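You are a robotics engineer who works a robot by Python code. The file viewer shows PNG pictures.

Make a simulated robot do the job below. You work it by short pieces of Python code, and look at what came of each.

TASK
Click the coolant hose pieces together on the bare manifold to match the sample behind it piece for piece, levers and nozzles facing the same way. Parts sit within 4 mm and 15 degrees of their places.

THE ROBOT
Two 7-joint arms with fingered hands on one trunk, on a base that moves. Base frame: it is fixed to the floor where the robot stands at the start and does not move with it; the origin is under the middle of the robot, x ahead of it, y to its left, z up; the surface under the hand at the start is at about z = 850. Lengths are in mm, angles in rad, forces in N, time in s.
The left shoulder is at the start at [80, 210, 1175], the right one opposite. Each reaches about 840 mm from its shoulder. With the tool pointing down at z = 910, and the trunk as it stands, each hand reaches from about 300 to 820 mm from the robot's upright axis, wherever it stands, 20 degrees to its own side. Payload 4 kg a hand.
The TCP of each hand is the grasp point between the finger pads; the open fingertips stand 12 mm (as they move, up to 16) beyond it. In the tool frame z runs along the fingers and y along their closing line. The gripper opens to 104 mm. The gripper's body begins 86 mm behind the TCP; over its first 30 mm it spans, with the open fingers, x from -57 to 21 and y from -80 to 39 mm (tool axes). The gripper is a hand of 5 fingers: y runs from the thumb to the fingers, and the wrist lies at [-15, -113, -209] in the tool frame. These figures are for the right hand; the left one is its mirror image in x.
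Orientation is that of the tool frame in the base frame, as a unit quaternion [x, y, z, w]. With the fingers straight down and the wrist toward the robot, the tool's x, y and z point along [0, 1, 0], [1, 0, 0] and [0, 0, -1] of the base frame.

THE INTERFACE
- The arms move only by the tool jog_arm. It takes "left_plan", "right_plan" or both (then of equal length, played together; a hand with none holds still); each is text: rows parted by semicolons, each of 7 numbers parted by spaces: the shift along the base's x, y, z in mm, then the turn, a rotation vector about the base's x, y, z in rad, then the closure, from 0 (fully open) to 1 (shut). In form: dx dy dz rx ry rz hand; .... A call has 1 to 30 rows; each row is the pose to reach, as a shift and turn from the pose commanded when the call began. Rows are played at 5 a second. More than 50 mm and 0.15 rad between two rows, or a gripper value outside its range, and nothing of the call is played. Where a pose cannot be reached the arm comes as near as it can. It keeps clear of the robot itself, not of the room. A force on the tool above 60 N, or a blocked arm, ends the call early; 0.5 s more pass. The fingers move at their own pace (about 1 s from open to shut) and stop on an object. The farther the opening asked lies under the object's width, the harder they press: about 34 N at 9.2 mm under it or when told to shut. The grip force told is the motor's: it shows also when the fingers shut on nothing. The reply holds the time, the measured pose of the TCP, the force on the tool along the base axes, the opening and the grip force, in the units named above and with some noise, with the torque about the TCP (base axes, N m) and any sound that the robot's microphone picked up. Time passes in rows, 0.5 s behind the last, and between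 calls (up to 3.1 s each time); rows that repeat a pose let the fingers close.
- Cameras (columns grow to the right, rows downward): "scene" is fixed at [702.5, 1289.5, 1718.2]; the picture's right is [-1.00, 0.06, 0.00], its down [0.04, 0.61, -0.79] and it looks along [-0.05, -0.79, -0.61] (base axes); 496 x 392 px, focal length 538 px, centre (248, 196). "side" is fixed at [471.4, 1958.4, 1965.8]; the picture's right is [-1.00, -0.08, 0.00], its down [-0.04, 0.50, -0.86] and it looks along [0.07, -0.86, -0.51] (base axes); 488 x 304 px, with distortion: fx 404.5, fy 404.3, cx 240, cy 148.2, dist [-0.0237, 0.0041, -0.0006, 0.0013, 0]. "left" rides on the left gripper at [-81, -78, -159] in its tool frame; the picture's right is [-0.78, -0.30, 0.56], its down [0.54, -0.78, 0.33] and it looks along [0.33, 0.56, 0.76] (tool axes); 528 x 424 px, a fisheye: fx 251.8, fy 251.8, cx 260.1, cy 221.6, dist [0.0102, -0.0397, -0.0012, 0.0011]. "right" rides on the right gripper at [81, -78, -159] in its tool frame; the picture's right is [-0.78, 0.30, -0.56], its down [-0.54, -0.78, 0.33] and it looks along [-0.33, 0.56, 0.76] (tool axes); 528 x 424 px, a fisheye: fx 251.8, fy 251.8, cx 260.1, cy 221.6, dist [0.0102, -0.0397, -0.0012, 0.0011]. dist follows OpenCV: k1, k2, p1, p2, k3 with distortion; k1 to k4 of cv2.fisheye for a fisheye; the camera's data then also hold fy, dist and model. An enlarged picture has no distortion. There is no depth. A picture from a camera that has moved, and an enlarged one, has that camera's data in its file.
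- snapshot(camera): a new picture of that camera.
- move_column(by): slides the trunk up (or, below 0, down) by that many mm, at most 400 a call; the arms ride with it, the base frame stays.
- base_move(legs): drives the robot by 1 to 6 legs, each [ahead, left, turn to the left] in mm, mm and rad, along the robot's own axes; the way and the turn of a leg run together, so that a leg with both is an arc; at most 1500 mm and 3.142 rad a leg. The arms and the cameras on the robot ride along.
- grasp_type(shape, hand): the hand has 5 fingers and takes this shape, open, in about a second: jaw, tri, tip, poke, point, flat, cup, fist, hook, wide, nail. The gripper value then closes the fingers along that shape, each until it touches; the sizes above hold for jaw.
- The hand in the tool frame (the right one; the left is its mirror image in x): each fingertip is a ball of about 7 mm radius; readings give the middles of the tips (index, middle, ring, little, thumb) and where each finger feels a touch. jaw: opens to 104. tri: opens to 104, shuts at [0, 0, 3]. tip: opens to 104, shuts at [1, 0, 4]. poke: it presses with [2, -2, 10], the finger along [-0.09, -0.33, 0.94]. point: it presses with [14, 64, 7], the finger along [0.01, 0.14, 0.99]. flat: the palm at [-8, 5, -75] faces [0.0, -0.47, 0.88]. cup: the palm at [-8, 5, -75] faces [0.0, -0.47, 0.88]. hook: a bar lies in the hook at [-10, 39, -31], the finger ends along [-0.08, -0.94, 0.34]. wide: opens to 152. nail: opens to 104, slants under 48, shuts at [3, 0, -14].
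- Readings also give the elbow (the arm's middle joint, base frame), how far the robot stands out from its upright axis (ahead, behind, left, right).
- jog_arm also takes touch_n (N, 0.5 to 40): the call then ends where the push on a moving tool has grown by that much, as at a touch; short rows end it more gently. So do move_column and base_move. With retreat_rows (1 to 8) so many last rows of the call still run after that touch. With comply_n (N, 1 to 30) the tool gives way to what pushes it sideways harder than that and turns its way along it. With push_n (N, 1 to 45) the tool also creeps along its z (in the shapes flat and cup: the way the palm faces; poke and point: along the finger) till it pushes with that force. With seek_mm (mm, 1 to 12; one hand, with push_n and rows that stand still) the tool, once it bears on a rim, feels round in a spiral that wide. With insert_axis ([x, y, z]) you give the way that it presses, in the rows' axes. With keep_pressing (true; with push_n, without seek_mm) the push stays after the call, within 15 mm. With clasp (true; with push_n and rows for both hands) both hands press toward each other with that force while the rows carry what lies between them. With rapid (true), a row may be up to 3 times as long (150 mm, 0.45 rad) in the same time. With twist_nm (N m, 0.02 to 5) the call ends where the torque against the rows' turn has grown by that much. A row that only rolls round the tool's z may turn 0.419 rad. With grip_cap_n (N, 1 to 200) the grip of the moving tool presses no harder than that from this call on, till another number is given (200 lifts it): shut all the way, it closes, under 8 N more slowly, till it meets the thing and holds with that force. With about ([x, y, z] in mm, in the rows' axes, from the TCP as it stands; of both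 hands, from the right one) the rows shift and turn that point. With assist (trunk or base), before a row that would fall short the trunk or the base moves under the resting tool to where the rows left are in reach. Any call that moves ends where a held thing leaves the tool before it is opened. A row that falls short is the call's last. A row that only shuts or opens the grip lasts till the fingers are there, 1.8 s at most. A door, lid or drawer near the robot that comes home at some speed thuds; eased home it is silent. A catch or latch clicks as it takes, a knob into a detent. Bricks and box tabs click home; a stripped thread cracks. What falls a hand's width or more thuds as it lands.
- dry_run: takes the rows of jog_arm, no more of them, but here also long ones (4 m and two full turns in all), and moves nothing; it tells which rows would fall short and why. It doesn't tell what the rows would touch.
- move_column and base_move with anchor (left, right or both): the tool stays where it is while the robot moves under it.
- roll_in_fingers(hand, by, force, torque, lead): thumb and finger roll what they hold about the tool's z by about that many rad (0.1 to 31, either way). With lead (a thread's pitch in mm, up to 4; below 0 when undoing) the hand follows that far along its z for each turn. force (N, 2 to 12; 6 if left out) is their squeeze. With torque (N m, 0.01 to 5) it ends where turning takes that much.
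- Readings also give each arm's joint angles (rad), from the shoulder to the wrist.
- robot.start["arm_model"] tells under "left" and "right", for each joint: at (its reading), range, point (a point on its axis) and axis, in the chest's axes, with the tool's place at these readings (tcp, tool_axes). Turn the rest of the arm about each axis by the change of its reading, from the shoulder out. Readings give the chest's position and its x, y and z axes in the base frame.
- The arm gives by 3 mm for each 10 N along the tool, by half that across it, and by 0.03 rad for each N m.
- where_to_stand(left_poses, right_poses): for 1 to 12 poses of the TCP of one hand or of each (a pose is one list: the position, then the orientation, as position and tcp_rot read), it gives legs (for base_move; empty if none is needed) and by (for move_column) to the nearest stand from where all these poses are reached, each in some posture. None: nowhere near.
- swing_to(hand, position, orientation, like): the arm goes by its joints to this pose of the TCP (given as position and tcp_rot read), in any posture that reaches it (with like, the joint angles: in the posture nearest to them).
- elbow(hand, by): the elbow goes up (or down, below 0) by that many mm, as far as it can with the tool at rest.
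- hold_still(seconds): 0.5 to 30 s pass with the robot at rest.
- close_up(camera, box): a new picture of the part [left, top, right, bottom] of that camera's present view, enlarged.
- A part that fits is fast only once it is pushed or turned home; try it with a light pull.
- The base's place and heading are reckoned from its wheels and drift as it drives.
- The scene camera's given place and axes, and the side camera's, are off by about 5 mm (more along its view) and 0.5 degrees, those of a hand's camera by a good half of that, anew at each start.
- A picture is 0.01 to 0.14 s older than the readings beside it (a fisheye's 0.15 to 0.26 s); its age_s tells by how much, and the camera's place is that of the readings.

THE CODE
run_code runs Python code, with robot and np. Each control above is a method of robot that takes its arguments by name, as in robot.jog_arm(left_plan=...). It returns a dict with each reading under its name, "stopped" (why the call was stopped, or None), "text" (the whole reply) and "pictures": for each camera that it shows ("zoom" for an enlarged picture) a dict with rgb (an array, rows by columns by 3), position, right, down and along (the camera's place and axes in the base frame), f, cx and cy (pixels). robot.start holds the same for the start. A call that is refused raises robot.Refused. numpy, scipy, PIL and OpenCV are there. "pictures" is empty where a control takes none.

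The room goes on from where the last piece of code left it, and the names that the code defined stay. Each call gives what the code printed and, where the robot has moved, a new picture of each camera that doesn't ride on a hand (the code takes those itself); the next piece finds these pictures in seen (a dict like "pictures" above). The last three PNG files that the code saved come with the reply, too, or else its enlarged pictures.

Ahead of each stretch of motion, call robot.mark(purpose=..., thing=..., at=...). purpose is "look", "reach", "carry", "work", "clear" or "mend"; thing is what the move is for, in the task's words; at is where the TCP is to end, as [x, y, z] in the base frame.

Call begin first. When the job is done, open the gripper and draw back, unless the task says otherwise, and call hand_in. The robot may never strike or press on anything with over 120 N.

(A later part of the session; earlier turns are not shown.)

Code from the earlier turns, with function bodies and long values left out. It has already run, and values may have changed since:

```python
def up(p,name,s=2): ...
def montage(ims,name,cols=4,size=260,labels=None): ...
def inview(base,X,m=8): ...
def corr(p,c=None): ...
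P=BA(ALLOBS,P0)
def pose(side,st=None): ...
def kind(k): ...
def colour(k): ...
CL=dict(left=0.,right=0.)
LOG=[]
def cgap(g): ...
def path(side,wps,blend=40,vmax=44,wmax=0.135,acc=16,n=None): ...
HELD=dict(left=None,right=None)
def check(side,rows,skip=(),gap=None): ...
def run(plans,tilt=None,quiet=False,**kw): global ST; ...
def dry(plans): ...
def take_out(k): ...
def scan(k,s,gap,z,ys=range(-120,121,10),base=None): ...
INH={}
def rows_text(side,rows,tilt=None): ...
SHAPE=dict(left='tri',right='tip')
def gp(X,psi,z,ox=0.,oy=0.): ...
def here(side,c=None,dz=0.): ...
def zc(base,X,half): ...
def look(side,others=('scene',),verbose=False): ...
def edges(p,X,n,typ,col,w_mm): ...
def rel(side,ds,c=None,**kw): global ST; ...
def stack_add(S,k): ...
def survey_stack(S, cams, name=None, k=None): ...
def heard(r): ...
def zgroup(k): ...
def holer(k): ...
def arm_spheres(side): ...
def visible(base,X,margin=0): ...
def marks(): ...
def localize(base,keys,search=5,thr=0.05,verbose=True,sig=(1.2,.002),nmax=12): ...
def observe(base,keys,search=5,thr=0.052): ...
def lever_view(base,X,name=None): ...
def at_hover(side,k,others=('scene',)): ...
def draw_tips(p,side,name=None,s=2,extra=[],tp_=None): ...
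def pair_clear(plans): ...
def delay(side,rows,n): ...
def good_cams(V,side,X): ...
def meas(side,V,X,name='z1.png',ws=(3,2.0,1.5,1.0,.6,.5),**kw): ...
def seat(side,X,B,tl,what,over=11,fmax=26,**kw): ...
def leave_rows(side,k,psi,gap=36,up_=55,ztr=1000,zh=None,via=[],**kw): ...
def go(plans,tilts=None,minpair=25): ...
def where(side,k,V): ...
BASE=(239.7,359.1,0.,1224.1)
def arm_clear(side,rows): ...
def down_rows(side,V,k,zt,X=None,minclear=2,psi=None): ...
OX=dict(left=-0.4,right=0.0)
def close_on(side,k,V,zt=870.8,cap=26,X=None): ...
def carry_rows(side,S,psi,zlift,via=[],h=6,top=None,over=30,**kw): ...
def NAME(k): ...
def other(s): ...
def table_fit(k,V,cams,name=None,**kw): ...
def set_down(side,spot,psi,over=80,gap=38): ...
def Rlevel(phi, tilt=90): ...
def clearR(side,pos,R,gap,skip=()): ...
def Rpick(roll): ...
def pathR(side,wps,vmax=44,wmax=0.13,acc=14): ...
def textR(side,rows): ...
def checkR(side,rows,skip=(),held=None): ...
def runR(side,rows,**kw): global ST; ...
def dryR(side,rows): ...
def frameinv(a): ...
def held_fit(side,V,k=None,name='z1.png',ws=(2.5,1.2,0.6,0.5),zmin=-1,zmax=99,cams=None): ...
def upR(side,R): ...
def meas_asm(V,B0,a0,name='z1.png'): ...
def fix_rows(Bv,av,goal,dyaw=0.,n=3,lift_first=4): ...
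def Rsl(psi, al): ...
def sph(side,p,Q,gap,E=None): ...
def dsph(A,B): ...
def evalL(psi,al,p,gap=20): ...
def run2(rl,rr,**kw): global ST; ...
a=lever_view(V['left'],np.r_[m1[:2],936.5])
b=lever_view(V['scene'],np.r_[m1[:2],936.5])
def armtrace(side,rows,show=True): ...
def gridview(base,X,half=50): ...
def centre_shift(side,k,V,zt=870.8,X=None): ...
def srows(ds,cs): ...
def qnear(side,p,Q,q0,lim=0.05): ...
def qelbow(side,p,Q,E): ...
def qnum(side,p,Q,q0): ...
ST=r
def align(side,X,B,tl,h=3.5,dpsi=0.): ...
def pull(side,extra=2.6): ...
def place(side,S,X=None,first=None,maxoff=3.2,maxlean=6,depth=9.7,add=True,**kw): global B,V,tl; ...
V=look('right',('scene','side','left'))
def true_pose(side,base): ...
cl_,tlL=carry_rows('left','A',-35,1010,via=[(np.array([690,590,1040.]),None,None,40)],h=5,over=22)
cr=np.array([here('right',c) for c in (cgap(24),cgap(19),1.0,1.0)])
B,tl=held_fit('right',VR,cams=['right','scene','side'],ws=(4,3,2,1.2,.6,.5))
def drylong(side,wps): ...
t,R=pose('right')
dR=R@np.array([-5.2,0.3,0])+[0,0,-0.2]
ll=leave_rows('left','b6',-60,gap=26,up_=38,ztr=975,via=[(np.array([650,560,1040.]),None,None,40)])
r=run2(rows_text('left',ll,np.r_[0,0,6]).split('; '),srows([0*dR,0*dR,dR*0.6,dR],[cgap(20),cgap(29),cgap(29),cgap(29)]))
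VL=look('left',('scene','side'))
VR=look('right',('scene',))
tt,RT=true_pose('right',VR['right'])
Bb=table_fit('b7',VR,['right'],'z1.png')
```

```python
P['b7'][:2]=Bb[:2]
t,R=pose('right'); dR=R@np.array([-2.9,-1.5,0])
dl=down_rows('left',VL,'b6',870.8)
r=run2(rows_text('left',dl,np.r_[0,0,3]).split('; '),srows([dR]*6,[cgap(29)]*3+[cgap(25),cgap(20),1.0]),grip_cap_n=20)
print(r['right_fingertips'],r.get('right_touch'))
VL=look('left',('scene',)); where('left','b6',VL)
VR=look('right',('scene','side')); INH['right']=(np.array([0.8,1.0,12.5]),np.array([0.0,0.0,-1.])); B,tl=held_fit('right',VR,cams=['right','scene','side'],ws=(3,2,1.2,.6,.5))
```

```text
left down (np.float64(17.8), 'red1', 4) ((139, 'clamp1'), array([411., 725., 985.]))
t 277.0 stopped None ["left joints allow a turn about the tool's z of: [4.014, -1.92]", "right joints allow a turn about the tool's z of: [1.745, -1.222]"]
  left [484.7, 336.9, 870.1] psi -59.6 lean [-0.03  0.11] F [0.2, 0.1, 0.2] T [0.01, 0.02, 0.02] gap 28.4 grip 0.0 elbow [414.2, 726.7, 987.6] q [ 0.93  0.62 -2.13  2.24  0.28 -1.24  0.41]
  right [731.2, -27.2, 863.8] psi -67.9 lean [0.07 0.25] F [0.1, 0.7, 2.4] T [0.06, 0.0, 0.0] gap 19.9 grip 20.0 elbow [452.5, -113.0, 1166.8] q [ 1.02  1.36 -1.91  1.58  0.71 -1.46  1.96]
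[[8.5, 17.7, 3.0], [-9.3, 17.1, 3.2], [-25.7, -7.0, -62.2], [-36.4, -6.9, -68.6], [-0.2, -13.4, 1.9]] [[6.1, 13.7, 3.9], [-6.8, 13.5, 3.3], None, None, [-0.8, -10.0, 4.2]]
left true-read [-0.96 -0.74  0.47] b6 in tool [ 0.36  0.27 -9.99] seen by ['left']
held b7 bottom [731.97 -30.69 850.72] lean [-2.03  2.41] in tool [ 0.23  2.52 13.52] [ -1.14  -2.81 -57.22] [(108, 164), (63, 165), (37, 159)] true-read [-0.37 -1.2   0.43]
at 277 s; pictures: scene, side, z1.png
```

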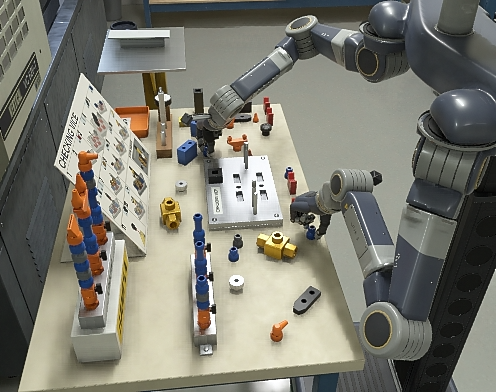

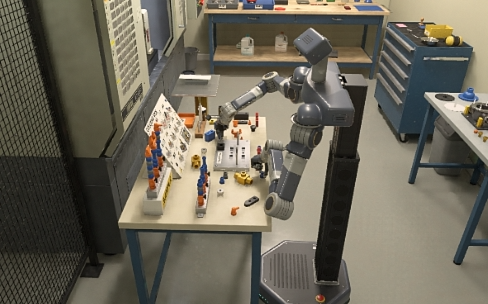

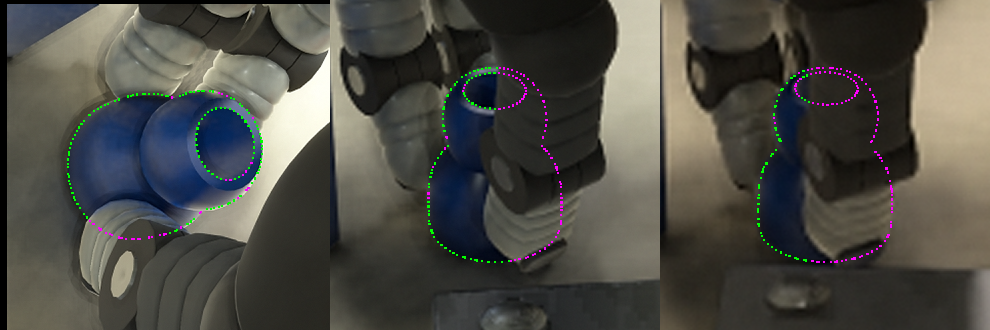

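```python
HELD['right']=('b7',13,13)
dL,zL=centre_shift('left','b6',VL); print(dL)
cr,tlR=carry_rows('right','C',-15,985,via=[(np.array([745,280,1068.]),-25,None,60)],h=5,over=25)
lr_=np.array([here('left')+np.r_[dL,0,0]]*2+[here('left',1.0)+np.r_[dL,0,0]])
print(pair_clear({'left':lr_,'right':cr}),dry({'left':lr_,'right':cr}))
r=run({'left':lr_,'right':cr},tilt={'left':np.r_[0,0,1],'right':tlR},grip_cap_n=21)
for s in ('left','right'): print(s,r[s+'_fingertips'],r.get(s+'_touch'))
INH['left']=(np.array([-1.2,-3.0,19.4]),np.array([0.012,0.062,-1.])); take_out('b6'); HELD['left']=('b6',19.4,13)
place('right','C',over=11,fmax=22)
```

```text
[0.65 0.38 0.  ]
right carry ((np.float64(8.9), 'SC_', 16), (np.float64(4.6), 'SC_', 16)) ((84, 'st1'), array([ 616.,  157., 1249.])) 20
140.9 ['every row is in reach']
t 281.9 stopped None ["left joints allow a turn about the tool's z of: [3.491, -1.92]", "right joints allow a turn about the tool's z of: [1.222, -2.793]"]
  left [485.5, 337.9, 870.2] psi -59.6 lean [-0.03  0.11] F [-0.2, -0.1, -0.1] T [0.0, 0.02, 0.03] gap 11.4 grip 21.2 elbow [412.0, 723.6, 981.5] q [ 0.93  0.62 -2.12  2.24  0.28 -1.25  0.41]
  right [745.6, 441.0, 1032.7] psi -15.4 lean [3.05 0.16] F [0.2, -0.5, -0.5] T [-0.01, 0.02, 0.0] gap 17.9 grip 20.6 elbow [614.3, 156.9, 1249.4] q [-0.09  1.66 -1.58  1.34  1.07 -1.66  1.66]
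left [[-1.1, 11.9, 3.8], [8.3, -1.8, -58.1], [25.4, -4.1, -64.6], [36.2, -6.1, -70.3], [-1.3, -13.2, 2.3]] [[-0.9, 8.3, 3.4], None, None, None, [-0.1, -9.1, 3.4]]
right [[7.9, 14.4, 2.7], [-9.0, 16.5, 3.2], [-25.1, -4.0, -66.0], [-37.1, -4.9, -71.0], [-0.2, -13.4, 1.9]] [[6.3, 11.7, 4.0], [-5.8, 12.7, 6.1], None, None, [0.2, -10.5, 3.3]]
held b7 bottom [ 746.06  441.72 1020.16] lean [-6.46 -0.55] in tool [ 1.87  2.46 14.03] [ -3.28  -8.91 -56.5 ] [(121, 165), (101, 165), (83, 162)] true-read [-1.67 -0.36  1.63]
['right', 'scene', 'side'] offset [-0.27 -0.18  3.57]
align [746.5, 440.3, 1035.4] [0.2, 0.4, -0.8]
held b7 bottom [ 745.54  442.09 1021.25] lean [0.08 0.09] in tool [ 1.27  2.43 13.45] [ -2.93  -9.07 -56.5 ] [(120, 164), (124, 165), (87, 162)] true-read [-1.35  1.33 -0.44]
['right', 'scene', 'side'] offset [-0.78  0.18  4.67]
press None | heard: snap | pos [749.0, 443.2, 1019.6] home z 1021.0 F [-2.3, -0.4, 21.0] gap 19.3 21.2 [[5.8, 11.3, 2.5], [-6.0, 12.0, 6.2], None, None, [0.0, -12.6, 4.5]]
t 286.3 | None | [] [747.3, 441.2, 1021.1] F [-0.3, 0.5, -1.6] [0.61, 1.3, -0.64] gap 18.4 21.1
t 287.0 | None | [] [747.3, 441.2, 1021.5] F [0.2, 1.2, -2.6] [0.21, 0.68, -2.69] gap 18.4 20.9
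pull: rose 1.9, force -2.7 HOLDS
held b7 bottom [ 746.24  441.62 1006.87] lean [-0.08 -0.53] in tool [ 1.51  2.   15.11] [ -3.76  -8.88 -56.48] [(121, 164), (122, 165), (103, 162)] true-read [-0.85 -0.31  0.67]
['right', 'scene', 'side'] offset [-0.08 -0.28 -9.71]
SEATED
at 287 s; pictures: scene, side, z1.png, z2.png
```

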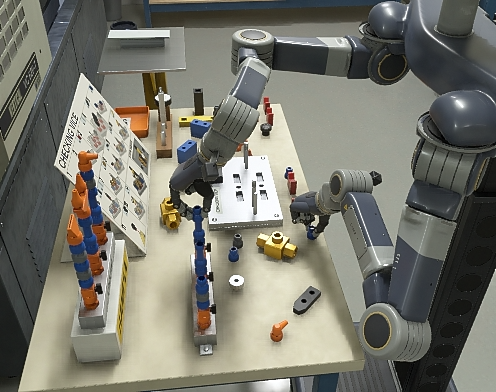

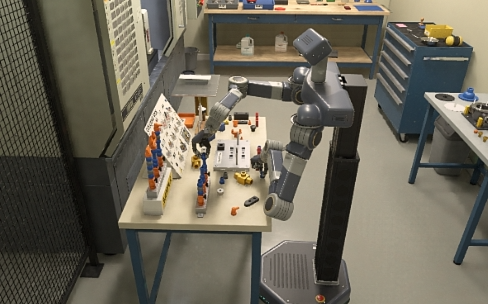

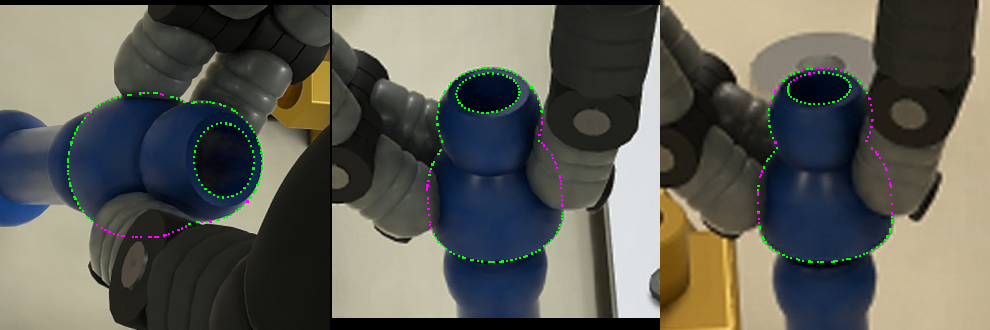

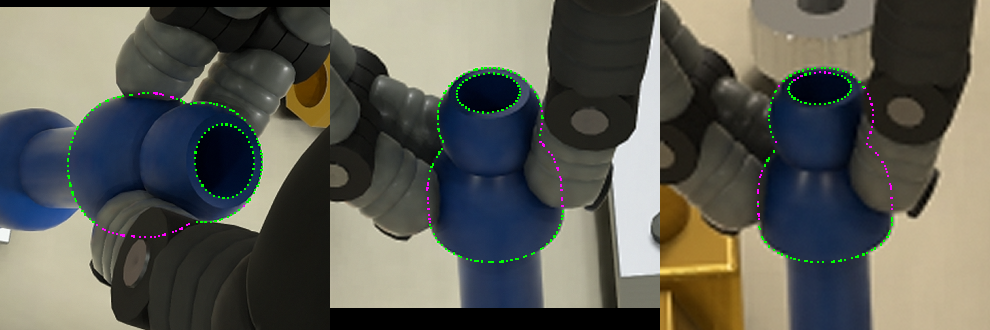

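```python
lr=leave_rows('right','g3',-70,gap=40,up_=45,ztr=1010,zh=985,via=[(np.array([735,280,1075.]),-30,None,60)])
cl_,tlL=carry_rows('left','B',-40,985,via=[(np.array([660,500,1068.]),-45,None,50)],h=5,over=22)
cl_[-5:,:3]+=[0.7,-0.1,0.6]
for n in (0,2,4,6): print(n,pair_clear({'left':delay('left',cl_,n),'right':lr}))
n=4; tlL[2]+=n
r=go({'left':delay('left',cl_,n),'right':lr[:-2]},{'left':tlL})
place('left','B',over=9,fmax=22)
```

```text
right to g3 (np.float64(6.7), 'SC', 0) 25
left carry ((np.float64(13.7), 'SB_', 16), (np.float64(4.2), 'SB_', 16)) ((103, 'el_'), array([ 486.,  754., 1058.])) 17
0 91.8
2 123.0
4 144.1
6 144.1
pair 144.1 ['every row is in reach']
t 292.4 stopped None ["left joints allow a turn about the tool's z of: [2.793, -2.967]", "right joints allow a turn about the tool's z of: [1.396, -1.92]"]
  left [742.6, 525.9, 1041.9] psi -40.6 lean [-2.87  1.58] F [0.1, 0.7, 0.6] T [0.03, 0.02, 0.03] gap 11.3 grip 21.1 elbow [475.0, 740.2, 1034.3] q [ 0.76  0.94 -0.82  1.81  1.02 -1.61 -0.13]
  right [701.2, -266.7, 985.9] psi -70.1 lean [ 0.02 -0.11] F [0.5, -0.4, 0.3] T [-0.01, 0.06, 0.02] gap 40.3 grip 0.0 elbow [346.2, -150.0, 1221.9] q [ 1.41  1.56 -1.65  1.29  0.98 -1.23  1.24]
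held b6 bottom [ 741.99  524.12 1021.35] lean [-0.55 -0.56] in tool [-0.78 -0.64 19.37] [ -0.16   3.18 -57.21] [(127, 166), (112, 164), (78, 162)] true-read [-0.58 -1.06 -1.17]
['left', 'scene', 'side'] offset [-0.06 -2.7   4.79]
press None | heard: snap | pos [742.2, 528.7, 1026.3] home z 1027.4 F [0.7, -1.4, 17.2] gap 11.6 21.6 [[-0.1, 10.1, 6.3], None, None, None, [-0.6, -8.4, 2.7]]
t 295.6 | None | [] [743.1, 528.5, 1026.8] F [0.2, -0.7, -4.0] [-0.69, -0.41, -3.14] gap 11.5 21.2
pull: rose 0.5, force -3.1 HOLDS
held b6 bottom [ 742.07  527.13 1006.97] lean [0.43 0.26] in tool [-1.31 -1.34 19.34] [  0.48   3.26 -57.2 ] [(132, 165), (118, 164), (66, 162)] true-read [ 0.05 -0.56 -0.44]
['left', 'scene', 'side'] offset [ 0.02  0.3  -9.58]
SEATED
at 296 s; pictures: scene, side, z1.png, z2.png
```

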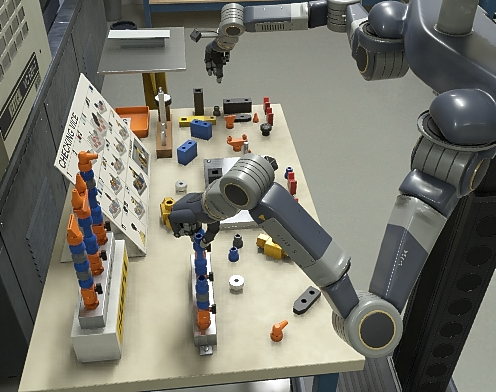

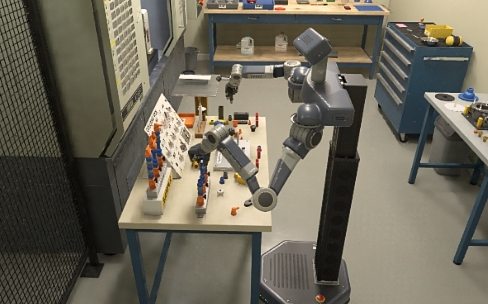

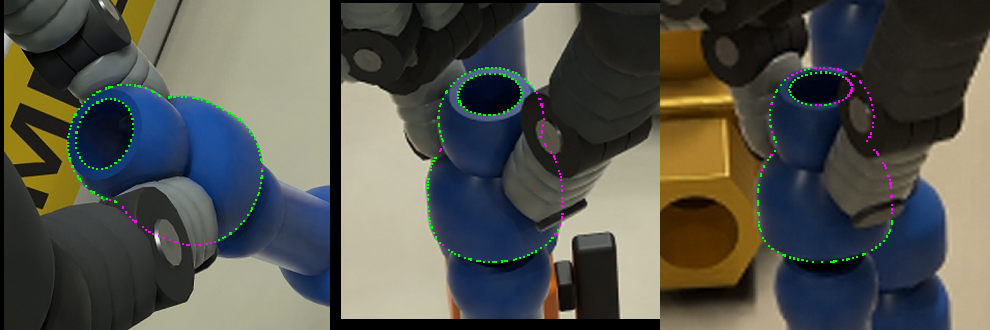

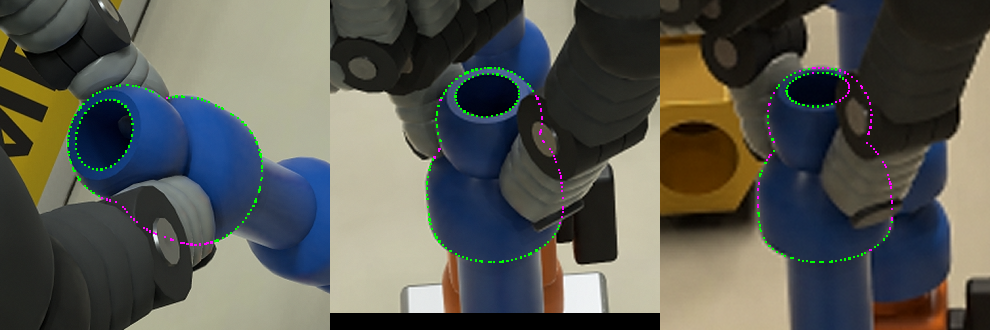

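```python
robot.mark(purpose='reach',thing='grey segments',at=[float(P['g3'][0]),float(P['g3'][1]),870.8])
r=robot.grasp_type(shape='tip',hand='right'); ST=r; LOG.append({k:v for k,v in r.items() if k!='pictures'}); SHAPE['right']='tip'; CL['right']=0.; OX['right']=1.0; print(r['text'].split('\n')[:2],heard(r),r['left_wrist_force'])
scan('g3','right',26,870.8,range(-100,-39,10),BASE)
VR=look('right',('scene',)); where('right','g3',VR)
ll=leave_rows('left','g1',-60,gap=26,up_=38,ztr=985,via=[(np.array([680,470,1065.]),None,None,40)])
g=gp(P['g3'],-70,P['g3'][2]+30,OX['right']); t,R=pose('right')
dr=path('right',[(t+[0,0,-12],None,cgap(30),3),(g,-70,cgap(26))],vmax=14,acc=4); dr[:,4]=[cgap(v) for v in np.interp(np.arange(len(dr)),[0,3,5],[75,32,26])]
print(check('right',dr),len(dr))
r=go({'left':ll,'right':dr})
VL=look('left',('scene','side')); where('left','g1',VL)
VR=look('right',('scene',)); where('right','g3',VR); up(VR['right'],'z1.png')
```

```text
['t: 296.5', 'left_position: [743.2, 528.5, 1026.8]']  [-0.3, 0.0, -4.2]
-100:3(bar)[85]  -90:4(bar)[99]  -80:5(bar)[108]  -70:6(bar)[109]  -60:7(bar)[108]  -50:5(tube)[104]  -40:1(tube)[98]  
right true-read [-0.18 -0.31 -0.48] g3 in tool [  0.99  -0.13 106.06] seen by ['right']
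left to g1 (np.float64(6.2), 'SB', 0) 15
((np.float64(21.0), 'g3', 8), (999, '', 0)) 9
pair 440.7 ['every row is in reach']
t 304.2 stopped None ["left joints allow a turn about the tool's z of: [3.142, -1.396]", "right joints allow a turn about the tool's z of: [1.396, -1.92]"]
  left [661.3, 357.5, 909.5] psi -59.6 lean [0.33 0.09] F [0.8, 0.7, 0.2] T [-0.02, 0.01, 0.01] gap 29.0 grip 0.1 elbow [457.4, 674.9, 978.3] q [ 0.55  0.65 -1.19  1.83  0.77 -1.37 -0.15]
  right [702.6, -266.7, 908.7] psi -70.1 lean [ 0.02 -0.11] F [-1.0, -0.5, -0.2] T [0.03, 0.03, 0.03] gap 25.1 grip 0.0 elbow [351.3, -143.9, 1179.4] q [ 1.39  1.42 -1.74  1.23  0.84 -1.12  1.3 ]
left true-read [ 0.87 -0.03  0.02] g1 in tool [-0.47 -0.28 28.95] seen by ['left']
right true-read [-2.24 -0.18  1.73] g3 in tool [ 1.33 -0.39 29.87] seen by ['right']
at 304 s; pictures: scene, side, z1.png
```

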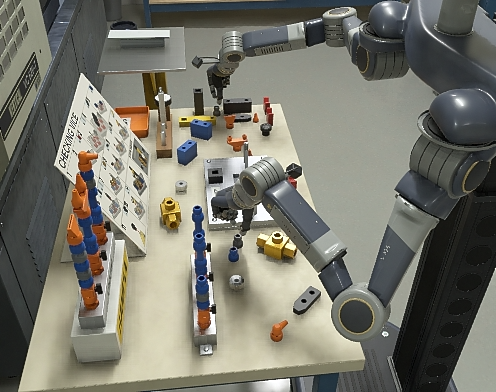

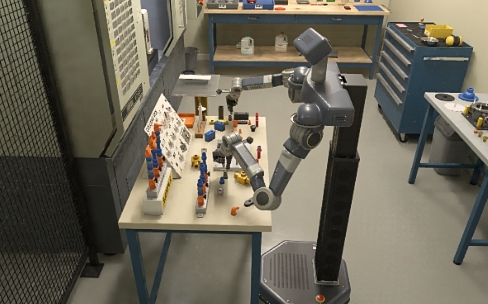

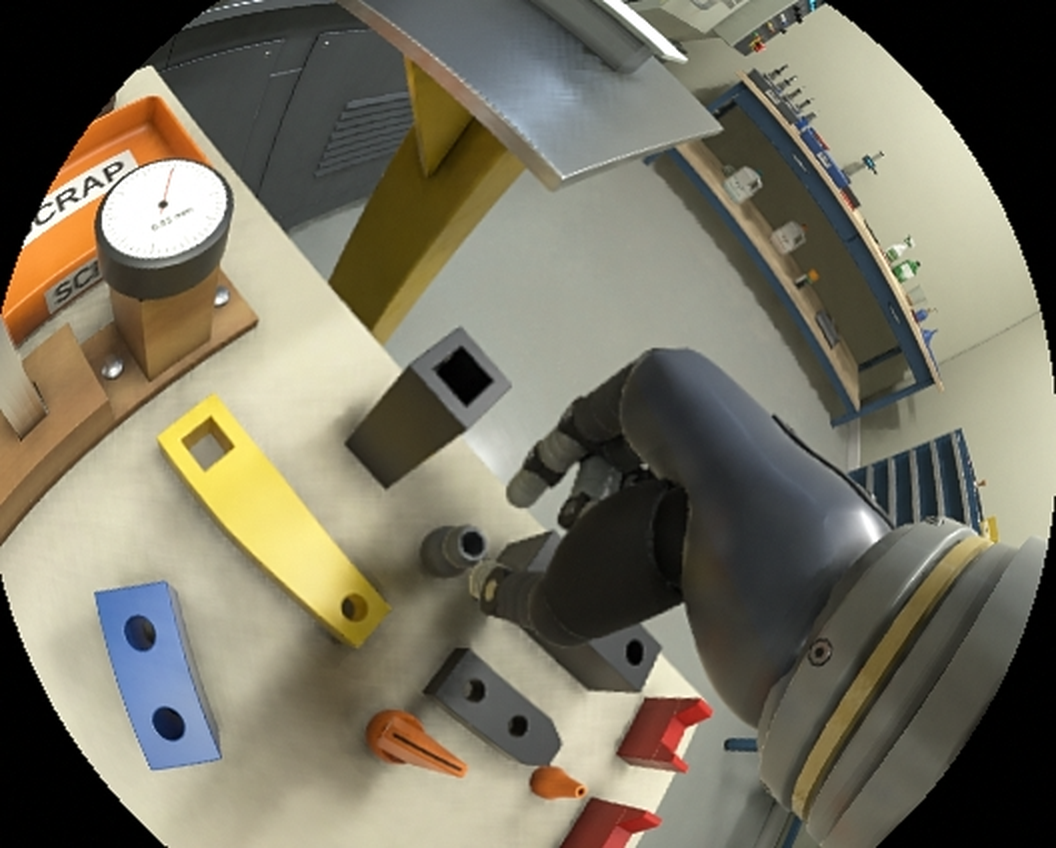

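```python
dl=down_rows('left',VL,'g1',870.8); dr=down_rows('right',VR,'g3',870.8,psi=-67)
r=run({'left':dl,'right':dr},tilt={'left':np.r_[0,0,3],'right':np.r_[0,0,3]},touch_n=5)
VL=look('left',('scene',)); where('left','g1',VL)
VR=look('right',('scene',)); where('right','g3',VR); print(r.get('right_touch'),r.get('left_touch'))
dL,zL=centre_shift('left','g1',VL); dR,zR=centre_shift('right','g3',VR); print(dL,dR)
montage([zc(VR['right'],np.r_[P['g3'][:2],870],35)['rgb'],zc(VR['scene'],np.r_[P['g3'][:2],890],60)['rgb'],zc(VL['left'],np.r_[P['g1'][:2],870],35)['rgb']],'z1.png',cols=3,size=440)
```

```text
left down (np.float64(13.2), 'b3__', 4) ((81, 'SC_'), array([433., 671., 966.]))
right down (np.float64(5.0), 'bar', 4) ((140, 'flat'), array([ 356., -142., 1160.]))
t 306.5 stopped None ["left joints allow a turn about the tool's z of: [3.142, -1.745]", "right joints allow a turn about the tool's z of: [1.396, -1.745]"]
  left [661.6, 358.4, 872.2] psi -59.9 lean [-0. -0.] F [0.7, -0.3, -0.1] T [-0.01, 0.0, -0.01] gap 29.0 grip 0.1 elbow [430.2, 670.3, 962.9] q [ 0.61  0.55 -1.25  1.78  0.7  -1.28 -0.23]
  right [699.9, -265.8, 870.7] psi -66.8 lean [0.07 0.25] F [-0.2, 0.4, -0.3] T [0.01, 0.0, -0.02] gap 25.1 grip 0.3 elbow [350.5, -139.2, 1159.6] q [ 1.39  1.35 -1.78  1.2   0.79 -1.02  1.29]
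left true-read [-0.45 -0.26 -1.51] g1 in tool [-0.02  0.76 -9.87] seen by ['left']


right true-read [-0.02 -0.69  0.33] g3 in tool [ 1.58  0.23 -9.53] seen by []
None None
[0. 0. 0.] [0. 0. 0.]
at 307 s; pictures: scene, side, z1.png
```

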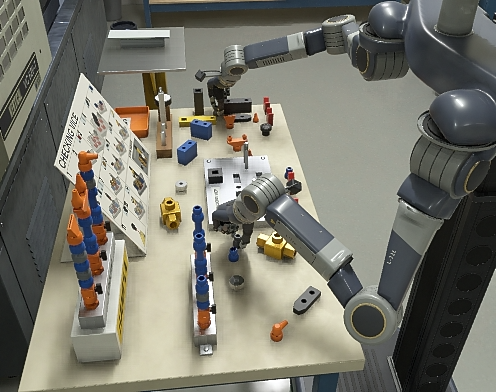

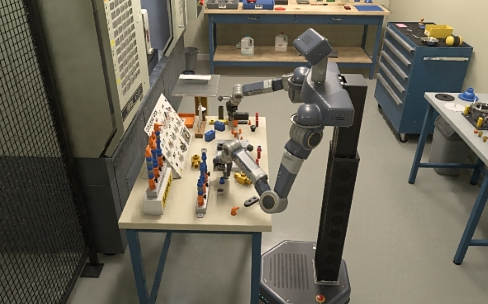

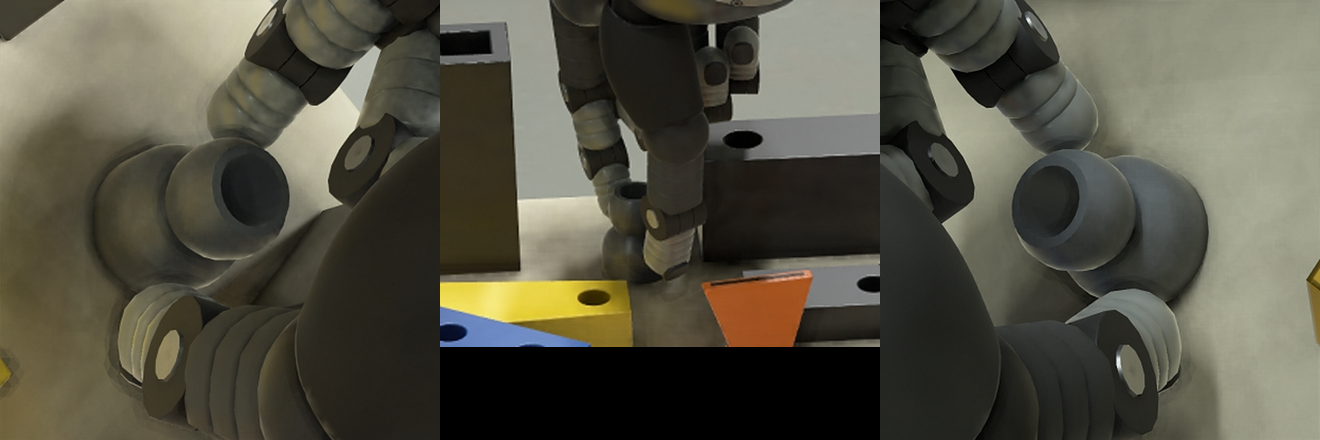

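```python
Bg=table_fit('g3',VR,['right'],'z1.png'); tt,RT=true_pose('right',VR['right']); print('in tool',RT.T@(Bg-tt))
dR,zR=centre_shift('right','g3',VR,X=np.r_[Bg[:2],880.56]); print(dR)
n=2 if np.linalg.norm(dR)>0 else 0
r=run2(srows([dL]*(n+2),[CL['left']]*n+[cgap(20),1]),srows([dR]*(n+2),[CL['right']]*n+[cgap(20),1]),grip_cap_n=22)
for s in ('left','right'): print(s,r[s+'_fingertips'],r.get(s+'_touch'))
```

```text
g3 fit [ 701.71 -265.87  850.33] [0.27 0.16 0.  ] [(122, 165)]
in tool [ 1.99  0.07 20.7 ]
[0.82 0.35 0.  ]
t 308.8 stopped None ["left joints allow a turn about the tool's z of: [3.142, -1.745]", "right joints allow a turn about the tool's z of: [1.396, -1.745]"]
  left [661.6, 358.3, 872.3] psi -59.9 lean [-0. -0.] F [0.0, 0.0, 0.1] T [0.01, 0.0, 0.01] gap 17.3 grip 22.2 elbow [430.2, 670.3, 962.9] q [ 0.61  0.55 -1.25  1.78  0.7  -1.29 -0.23]
  right [700.0, -265.7, 870.9] psi -66.8 lean [0.07 0.25] F [-0.6, 0.5, -0.1] T [0.01, 0.04, 0.02] gap 12.9 grip 22.2 elbow [350.5, -139.2, 1159.6] q [ 1.39  1.35 -1.78  1.2   0.79 -1.02  1.29]
left [[-0.1, 12.2, 3.3], [7.6, -2.2, -57.9], [24.7, -5.7, -63.8], [37.3, -6.0, -70.2], [0.5, -11.3, 0.7]] [[-1.1, 10.0, 2.1], None, None, None, [0.3, -7.1, -0.3]]
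right [[1.4, 11.8, 2.5], [-9.1, -3.5, -51.7], [-24.6, -6.9, -59.9], [-35.4, -6.6, -66.2], [-1.1, -12.7, 2.7]] [[1.0, 7.7, 4.1], None, None, None, [-1.1, -9.0, 2.0]]
at 309 s; pictures: scene, side, z1.png
```

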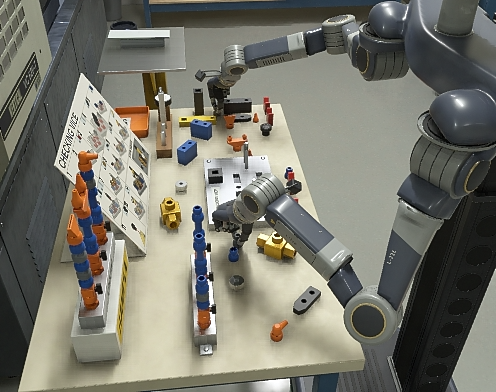

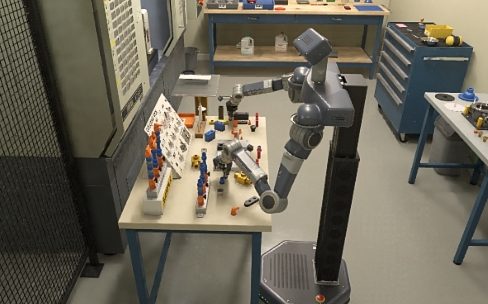

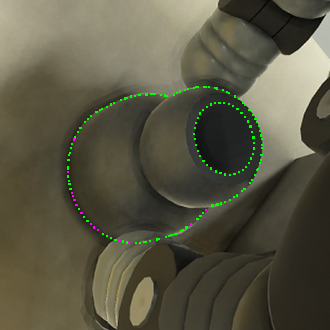

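```python
INH['left']=(np.array([-1.0,-2.0,20.0]),np.array([0.008,0.055,-1.])); take_out('g1'); HELD['left']=('g1',20,13)
INH['right']=(np.array([1.0,-1.0,20.0]),np.array([0.0,0.04,-1.])); take_out('g3'); HELD['right']=('g3',20,13)
VL=look('left',('scene','side')); VR=look('right',('scene','side'))
sv=dict(INH)
held_fit('left',VL,cams=['left','scene','side'],name='z1.png'); held_fit('right',VR,cams=['right','scene','side'],name='z2.png')
INH.update(sv)
cl_,tlL=carry_rows('left','A',-35,1000,via=[(np.array([675,540,1072.]),-40,None,50)],h=5,over=22)
for ps in (-30,-10,20):
    cr,tlR=carry_rows('right','C',ps,1000,via=[(np.array([745,270,1095.]),ps-10,None,60)],h=5,over=22)
    print(ps,pair_clear({'left':cl_,'right':cr}),dry({'left':cl_,'right':cr}))
```

```text
held g1 bottom [661.2  358.23 852.68] lean [ 0.75 -2.55] in tool [ 0.   -0.07 18.2 ] [ -0.54   2.58 -57.23] [(116, 165), (113, 164), (59, 161)] true-read [-0.39 -0.15 -1.42]
held g3 bottom [ 699.77 -264.01  850.92] lean [ 4.56 -2.85] in tool [ 0.89 -2.26 20.41] [  2.88   4.64 -57.04] [(97, 166), (66, 167), (44, 161)] true-read [-0.13 -0.64  0.44]
left carry ((np.float64(13.3), 'b3', 0), (np.float64(4.1), 'SA_', 15)) ((84, 'SC_'), array([ 452.,  761., 1036.])) 16
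right carry ((np.float64(7.7), 'bar', 0), (np.float64(4.0), 'SC_', 22)) ((149, 'flat'), array([ 611.,  185., 1269.])) 26
-30 51.1 ['every row is in reach']
right carry ((np.float64(7.7), 'bar', 0), (np.float64(4.0), 'SC_', 22)) ((149, 'flat'), array([ 613.,  146., 1273.])) 26
-10 32.5 ['every row is in reach']
right carry ((np.float64(7.7), 'bar', 0), (np.float64(4.0), 'SC_', 22)) ((149, 'flat'), array([ 608.,   90., 1268.])) 26
20 55.1 ['every row is in reach']
at 309 s; pictures: scene, side, z1.png, z2.png
```

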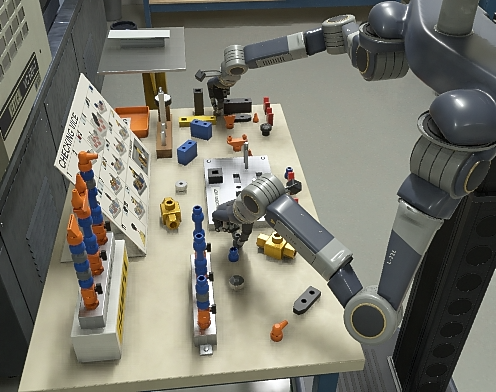

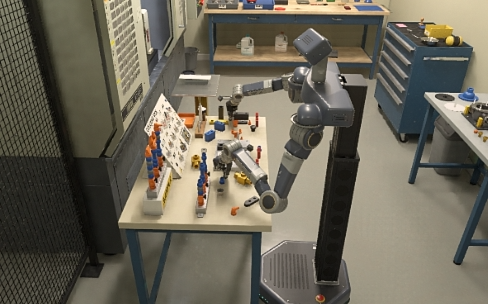

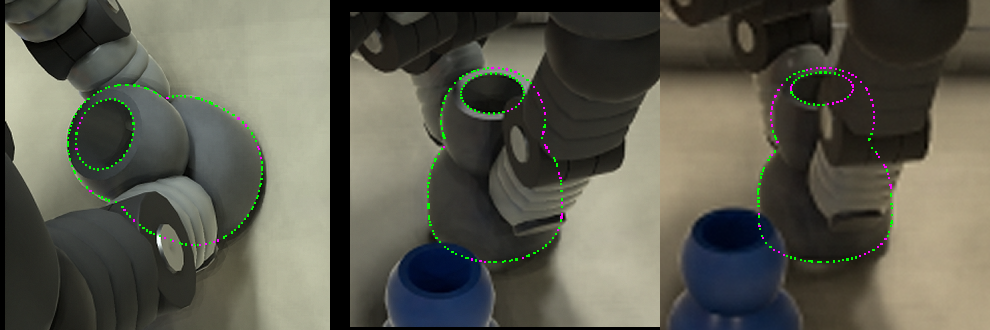

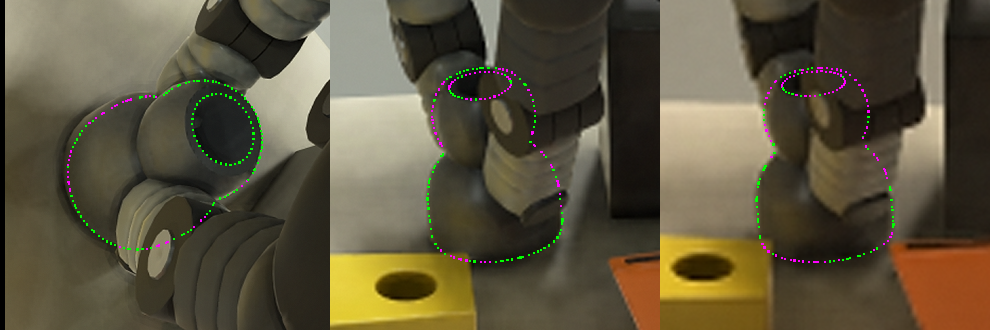

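```python
INH['left']=(np.array([-0.6,-1.0,19.0]),np.array([0.0,0.05,-1.])); INH['right']=(np.array([1.0,-2.0,19.8]),np.array([0.03,0.07,-1.]))
cl_,tlL=carry_rows('left','A',-35,1000,via=[(np.array([675,540,1072.]),-40,None,50)],h=6,over=22)
cl_[-5:,:3]+=[0.7,-0.1,0.5]
cr,tlR=carry_rows('right','C',-30,1000,via=[(np.array([745,270,1095.]),-40,None,60)],h=6,over=22)
cr[-5:,:3]+=[1.2,-0.2,-0.3]
robot.mark(purpose='carry',thing='grey segments onto the left and right hoses',at=[746.3,441.9,1047.0])
r=go({'left':delay('left',cl_,3),'right':cr},{'left':tlL+[0,0,3],'right':tlR})
for s in ('left','right'): print(s,r[s+'_fingertips'],r.get(s+'_touch'))
place('right','C',over=10,fmax=22)
```

```text
left carry ((np.float64(13.3), 'b3', 0), (np.float64(4.0), 'SA_', 12)) ((84, 'SC_'), array([ 451.,  761., 1036.])) 16
right carry ((np.float64(7.7), 'bar', 0), (np.float64(4.9), 'SC_', 25)) ((149, 'flat'), array([ 611.,  185., 1270.])) 26
pair 52.4 ['every row is in reach']
t 315.0 stopped None ["left joints allow a turn about the tool's z of: [2.793, -1.222]", "right joints allow a turn about the tool's z of: [1.047, -3.316]"]
  left [738.6, 612.2, 1037.4] psi -35.0 lean [-2.28  1.65] F [-0.7, 0.2, 0.0] T [0.0, 0.0, 0.02] gap 16.6 grip 22.0 elbow [442.7, 763.0, 1022.9] q [ 0.93  0.91 -0.76  1.78  1.07 -1.66 -0.26]
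  right [748.6, 440.1, 1063.2] psi -29.8 lean [-4.48  0.18] F [-0.1, 0.0, 0.7] T [-0.03, 0.03, -0.01] gap 11.8 grip 22.0 elbow [612.0, 184.9, 1282.9] q [-0.18  1.76 -1.67  1.3   1.1  -1.78  1.94]
left [[-0.1, 12.2, 3.3], [8.7, -2.3, -59.2], [24.8, -4.6, -64.8], [37.3, -6.0, -70.2], [-0.8, -11.8, 2.5]] [[-1.0, 9.9, 1.8], None, None, None, [-1.2, -7.1, 0.8]]
right [[1.5, 12.4, 4.2], [-8.3, -2.9, -59.6], [-25.1, -4.5, -66.1], [-37.6, -5.0, -71.6], [1.7, -12.3, 2.3]] [[1.3, 8.7, 3.9], None, None, None, [0.6, -8.8, 2.2]]
held g3 bottom [ 749.81  444.64 1044.48] lean [-1.68 -1.15] in tool [ 3.01 -1.26 18.14] [  0.21   3.09 -57.21] [(133, 165), (131, 165)] true-read [-0.6   1.36 -0.65]
['right', 'scene'] offset [3.49 2.73 7.4 ]
align [746.5, 437.7, 1058.4] [0.7, 0.5, 0.7]
held g3 bottom [ 746.35  438.47 1038.47] lean [ 0.27 -1.51] in tool [ 2.16 -0.08 21.4 ] [ -0.76   4.05 -57.15] [(123, 165), (131, 165)] true-read [-2.22 -0.71  1.43]
['right', 'scene'] offset [ 0.03 -3.43  1.39]
not pressed
at 316 s; pictures: scene, side, z1.png
```

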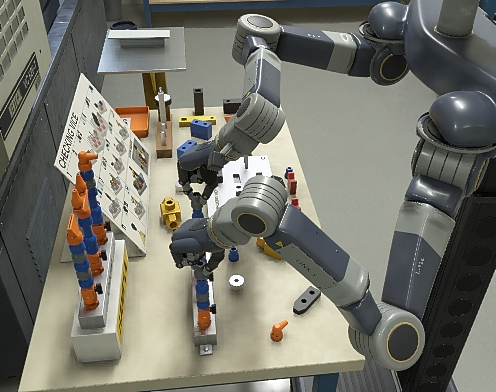

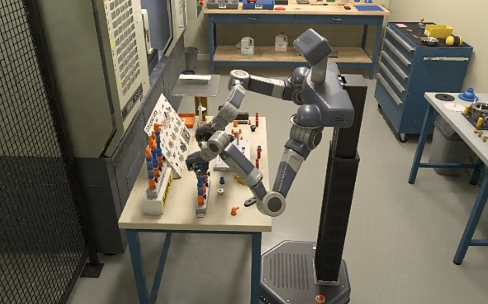

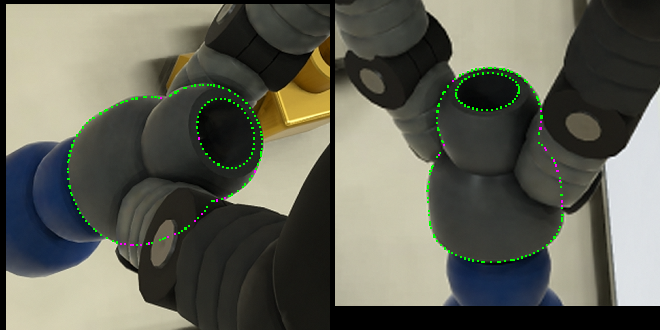

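```python
X=P['tC4']
montage([zc(V[c],X+[0,0,10],30)['rgb'] for c in ('left','side')],'z2.png',cols=2,size=400)
print({c:(inview(corr(V[c]),X,14),visible(corr(V[c]),X+[0,0,8])) for c in V}, [o[1] for o in V['right']['obs']],[o[1] for o in V['left']['obs']])
```

```text
{'right': (np.True_, True), 'scene': (np.True_, True), 'side': (np.True_, False), 'left': (np.True_, True)} ['tB4', 'xwn', 'b3', 'xph1', 'b8'] ['tB4', 'xcl1', 'b3', 'xbr1', 'xph1', 'xgn', 'xbb1a', 'xbb1b']
at 316 s; pictures: z2.png
```

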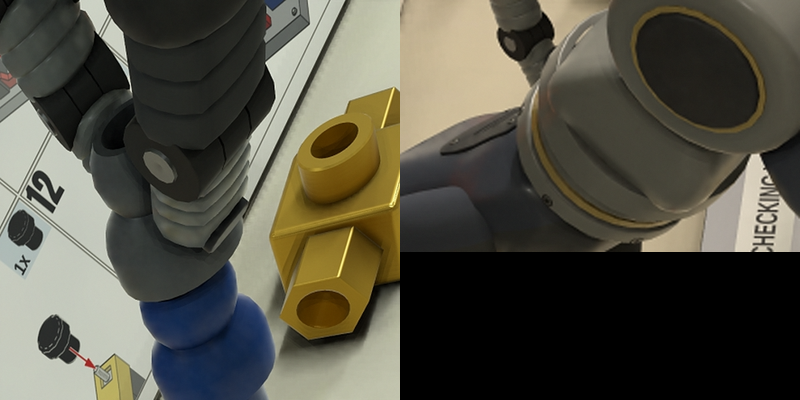

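```python
INH['right']=(np.array([2.4,-0.7,19.5]),INH['right'][1])
B,tl=held_fit('right',V,cams=['right','scene','left'],ws=(3,2,1.2,.6,.5)); print(B-X)
def good_cams(V,side,X): return [c for c,b in V.items() if c==side or (inview(corr(b),X,14) and (visible(corr(b),X) or visible(corr(b),X-[0,0,4])))]
if np.linalg.norm((B-X)[:2])<3.4 and (B-X)[2]>1.5:
    t,R=pose('right'); d=X-B
    r=rel('right',[(d[0],d[1],0)])
    B=B+[d[0],d[1],0]
    place('right','C',first=True,over=10,fmax=22)
```

```text
held g3 bottom [ 746.23  439.58 1039.41] lean [ 0.07 -0.87] in tool [ 3.06 -0.69 20.43] [ -0.3    3.55 -57.18] [(55, 165), (141, 165), (115, 160)] true-read [-2.22 -0.71  1.43]
[-0.1  -2.33  2.33]
t 316.3 | None | [] [747.3, 440.3, 1059.4] F [0.0, 0.2, -0.1] None gap 11.8 21.9
press None | heard: snap | pos [744.8, 440.6, 1045.4] home z 1047.4 F [-1.2, 0.5, 19.2] gap 12.2 22.6 [[1.2, 9.1, 5.1], None, None, None, [0.2, -9.1, 4.5]]
t 319.8 | None | [] [745.3, 441.2, 1047.6] F [-0.8, 0.8, -4.9] [-0.65, 0.21, -2.64] gap 11.7 21.9
pull: rose 2.2, force -2.6 HOLDS
held g3 bottom [ 746.3   441.95 1027.55] lean [-0.07 -0.13] in tool [ 2.39 -0.45 19.36] [ -0.87   3.48 -57.18] [(138, 165), (92, 165), (115, 161)] true-read [-0.7  -0.75 -0.66]
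['right', 'scene', 'left'] offset [-0.02  0.05 -9.53]
SEATED
at 320 s; pictures: scene, side, z1.png, z2.png
```

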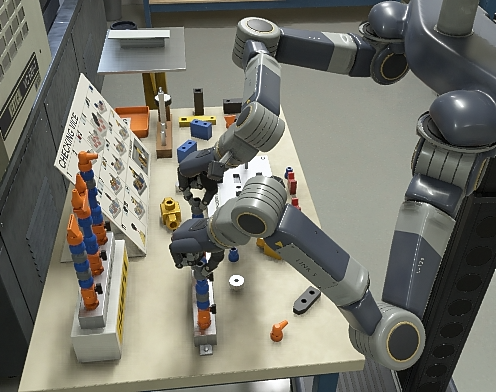

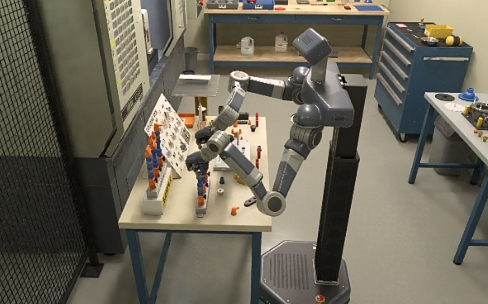

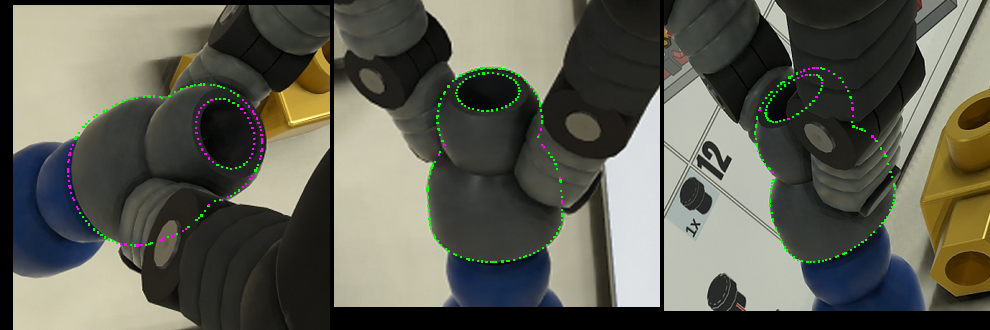

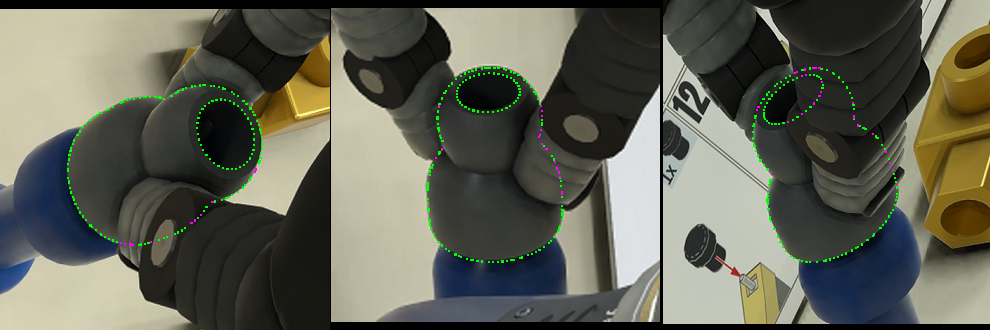

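```python
scan('flat','right',24,876,range(-100,-59,10),BASE)
lr=leave_rows('right','flat',-80,gap=26,up_=40,ztr=990,zh=918,via=[(np.array([730,280,1090.]),-40,None,60)])
robot.mark(purpose='reach',thing='flat nozzle',at=[float(P['flat'][0]),float(P['flat'][1]),876.])
tl0=np.r_[np.arcsin(-pose('left')[1][:2,2]),1]
r=go({'right':lr})
place('left','A',over=9,fmax=22)
```

```text
-100:5(clamp2)[103]  -90:4(clamp2)[103]  -80:6(clamp2)[105]  -70:8(clamp2)[101]  -60:11(clamp2)[98]  
right to flat (np.float64(6.0), 'SC', 0) 24
pair 45.7 ['every row is in reach']
t 325.2 stopped None ["right joints allow a turn about the tool's z of: [2.094, -1.047]"]
  right [662.1, -186.3, 919.4] psi -80.2 lean [-0.22 -0.13] F [-0.4, 0.1, 0.3] T [0.0, -0.01, 0.01] gap 26.1 grip 0.0 elbow [341.7, -150.2, 1208.2] q [ 1.42  1.5  -1.84  1.58  0.83 -1.36  1.74]
held g1 bottom [ 738.73  609.87 1018.13] lean [ 0.46 -0.35] in tool [-0.59 -0.67 18.53] [  0.19   3.5  -57.19] [(129, 165), (120, 163), (110, 162)] true-read [-0.2  -0.85 -1.03]
['left', 'scene', 'side'] offset [ 1.09 -1.85  6.65]
press None | heard: snap | pos [737.4, 613.0, 1019.7] home z 1021.3 F [-0.2, 1.1, 18.0] gap 16.9 22.0 [[-0.8, 10.6, 5.0], None, None, None, [-1.1, -7.0, 3.0]]
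t 328.5 | None | [] [738.0, 612.9, 1019.9] F [0.4, 1.0, -1.7] [0.54, 0.72, -2.56] gap 15.2 20.8
pull: rose 0.2, force -2.6 HOLDS
held g1 bottom [ 737.37  611.56 1001.95] lean [-0.15 -0.34] in tool [-0.77 -0.5  18.36] [ -0.39   3.46 -57.19] [(137, 166), (107, 163), (103, 162)] true-read [-0.67 -0.37  0.4 ]
['left', 'scene', 'side'] offset [-0.28 -0.16 -9.53]
SEATED
at 329 s; pictures: scene, side, z1.png, z2.png
```

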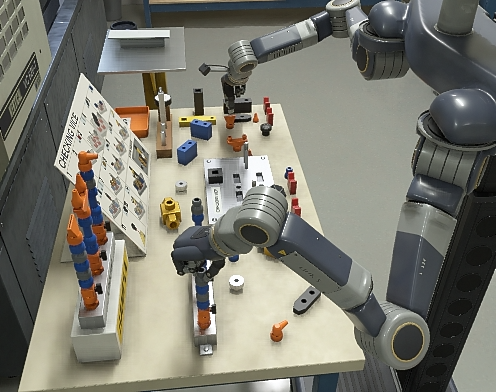

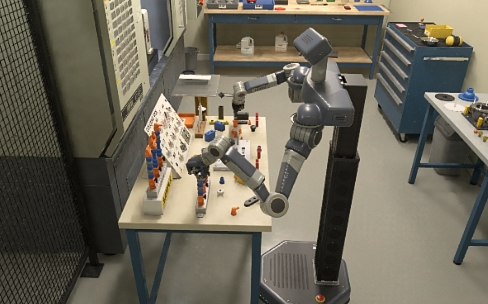

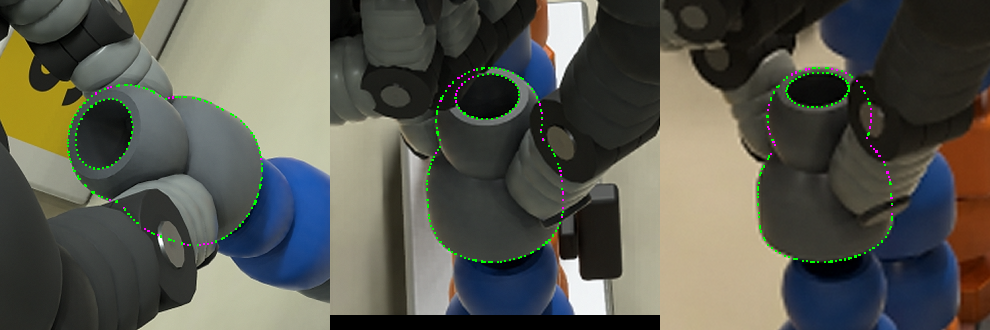

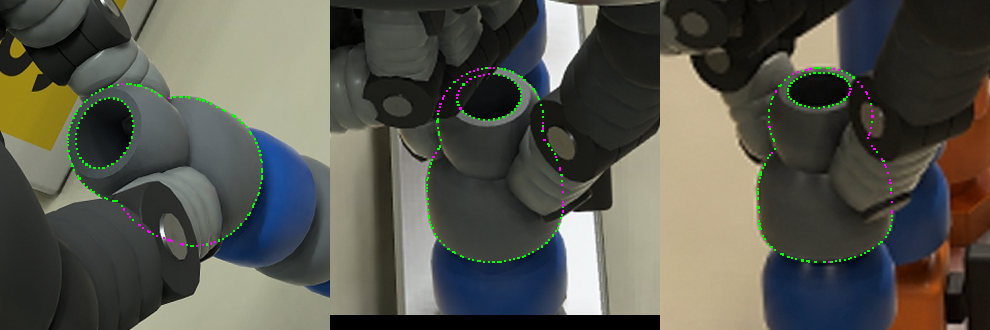

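```python
scan('b3','left',26,870.8,range(-100,31,10),BASE)
VR=look('right',('scene','side'),verbose=True); print(kind('flat'),kind('Y'),colour('flat'))
Bf=table_fit('flat',VR,['right','scene','side'],'z2.png')
a=lever_view(VR['right'],np.r_[Bf[:2],891.4]); b=lever_view(VR['scene'],np.r_[Bf[:2],891.4])
montage([a,b],'z1.png',cols=2,size=600)
tt,RT=true_pose('right',VR['right']); print(RT.T@(Bf-tt))
```

```text
-100:-8(SC)[91]  -90:-0(SC)[95]  -80:8(SC)[94]  -70:11(SC)[87]  -60:12(SC)[80]  -50:12(SC)[75]  -40:7(SClever)[70]  -30:4(SClever)[67]  -20:6(SClever)[66]  -10:11(SClever)[67]  0:15(SClever)[63]  10:17(man)[57]  20:15(man)[51]  30:15(br2b)[48]  
loc right [ 1.75  0.25  0.88 -1.08 -0.1   2.41] {'xbb2b': 0.1, 'xbb2a': 0.08, 'Ya': 0.05}
k k o
Traceback (most recent call last):
  File "code162", line 3, in <module>
    Bf=table_fit('flat',VR,['right','scene','side'],'z2.png')
  File "code73", line 7, in table_fit
    ps=[zc(V[c],B0+[0,0,PH[kd]/2],PH[kd]/2+16) for c in cams]; B2,tl,q=fit_piece(ps,kd,colour(k),B0,free_tilt=False,show=sh,pz=0.05,**kw); print(k,'fit',B2,B2-B0,q)
        ~~^^^^^^^^^^^^^^^^^^^^^^^^^^^^^^^^^^^^
  File "code42", line 25, in zc
    return corr(zoom_at(base,X,half),base.get('c'))
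  File "code9", line 5, in corr
    c=CORR[p['cam']] if c is None else c
           ~^^^^^^^
TypeError: 'NoneType' object is not subscriptable
at 329 s; pictures: 2725_zoom.png, 2728_zoom.png, 2729_zoom.png
```

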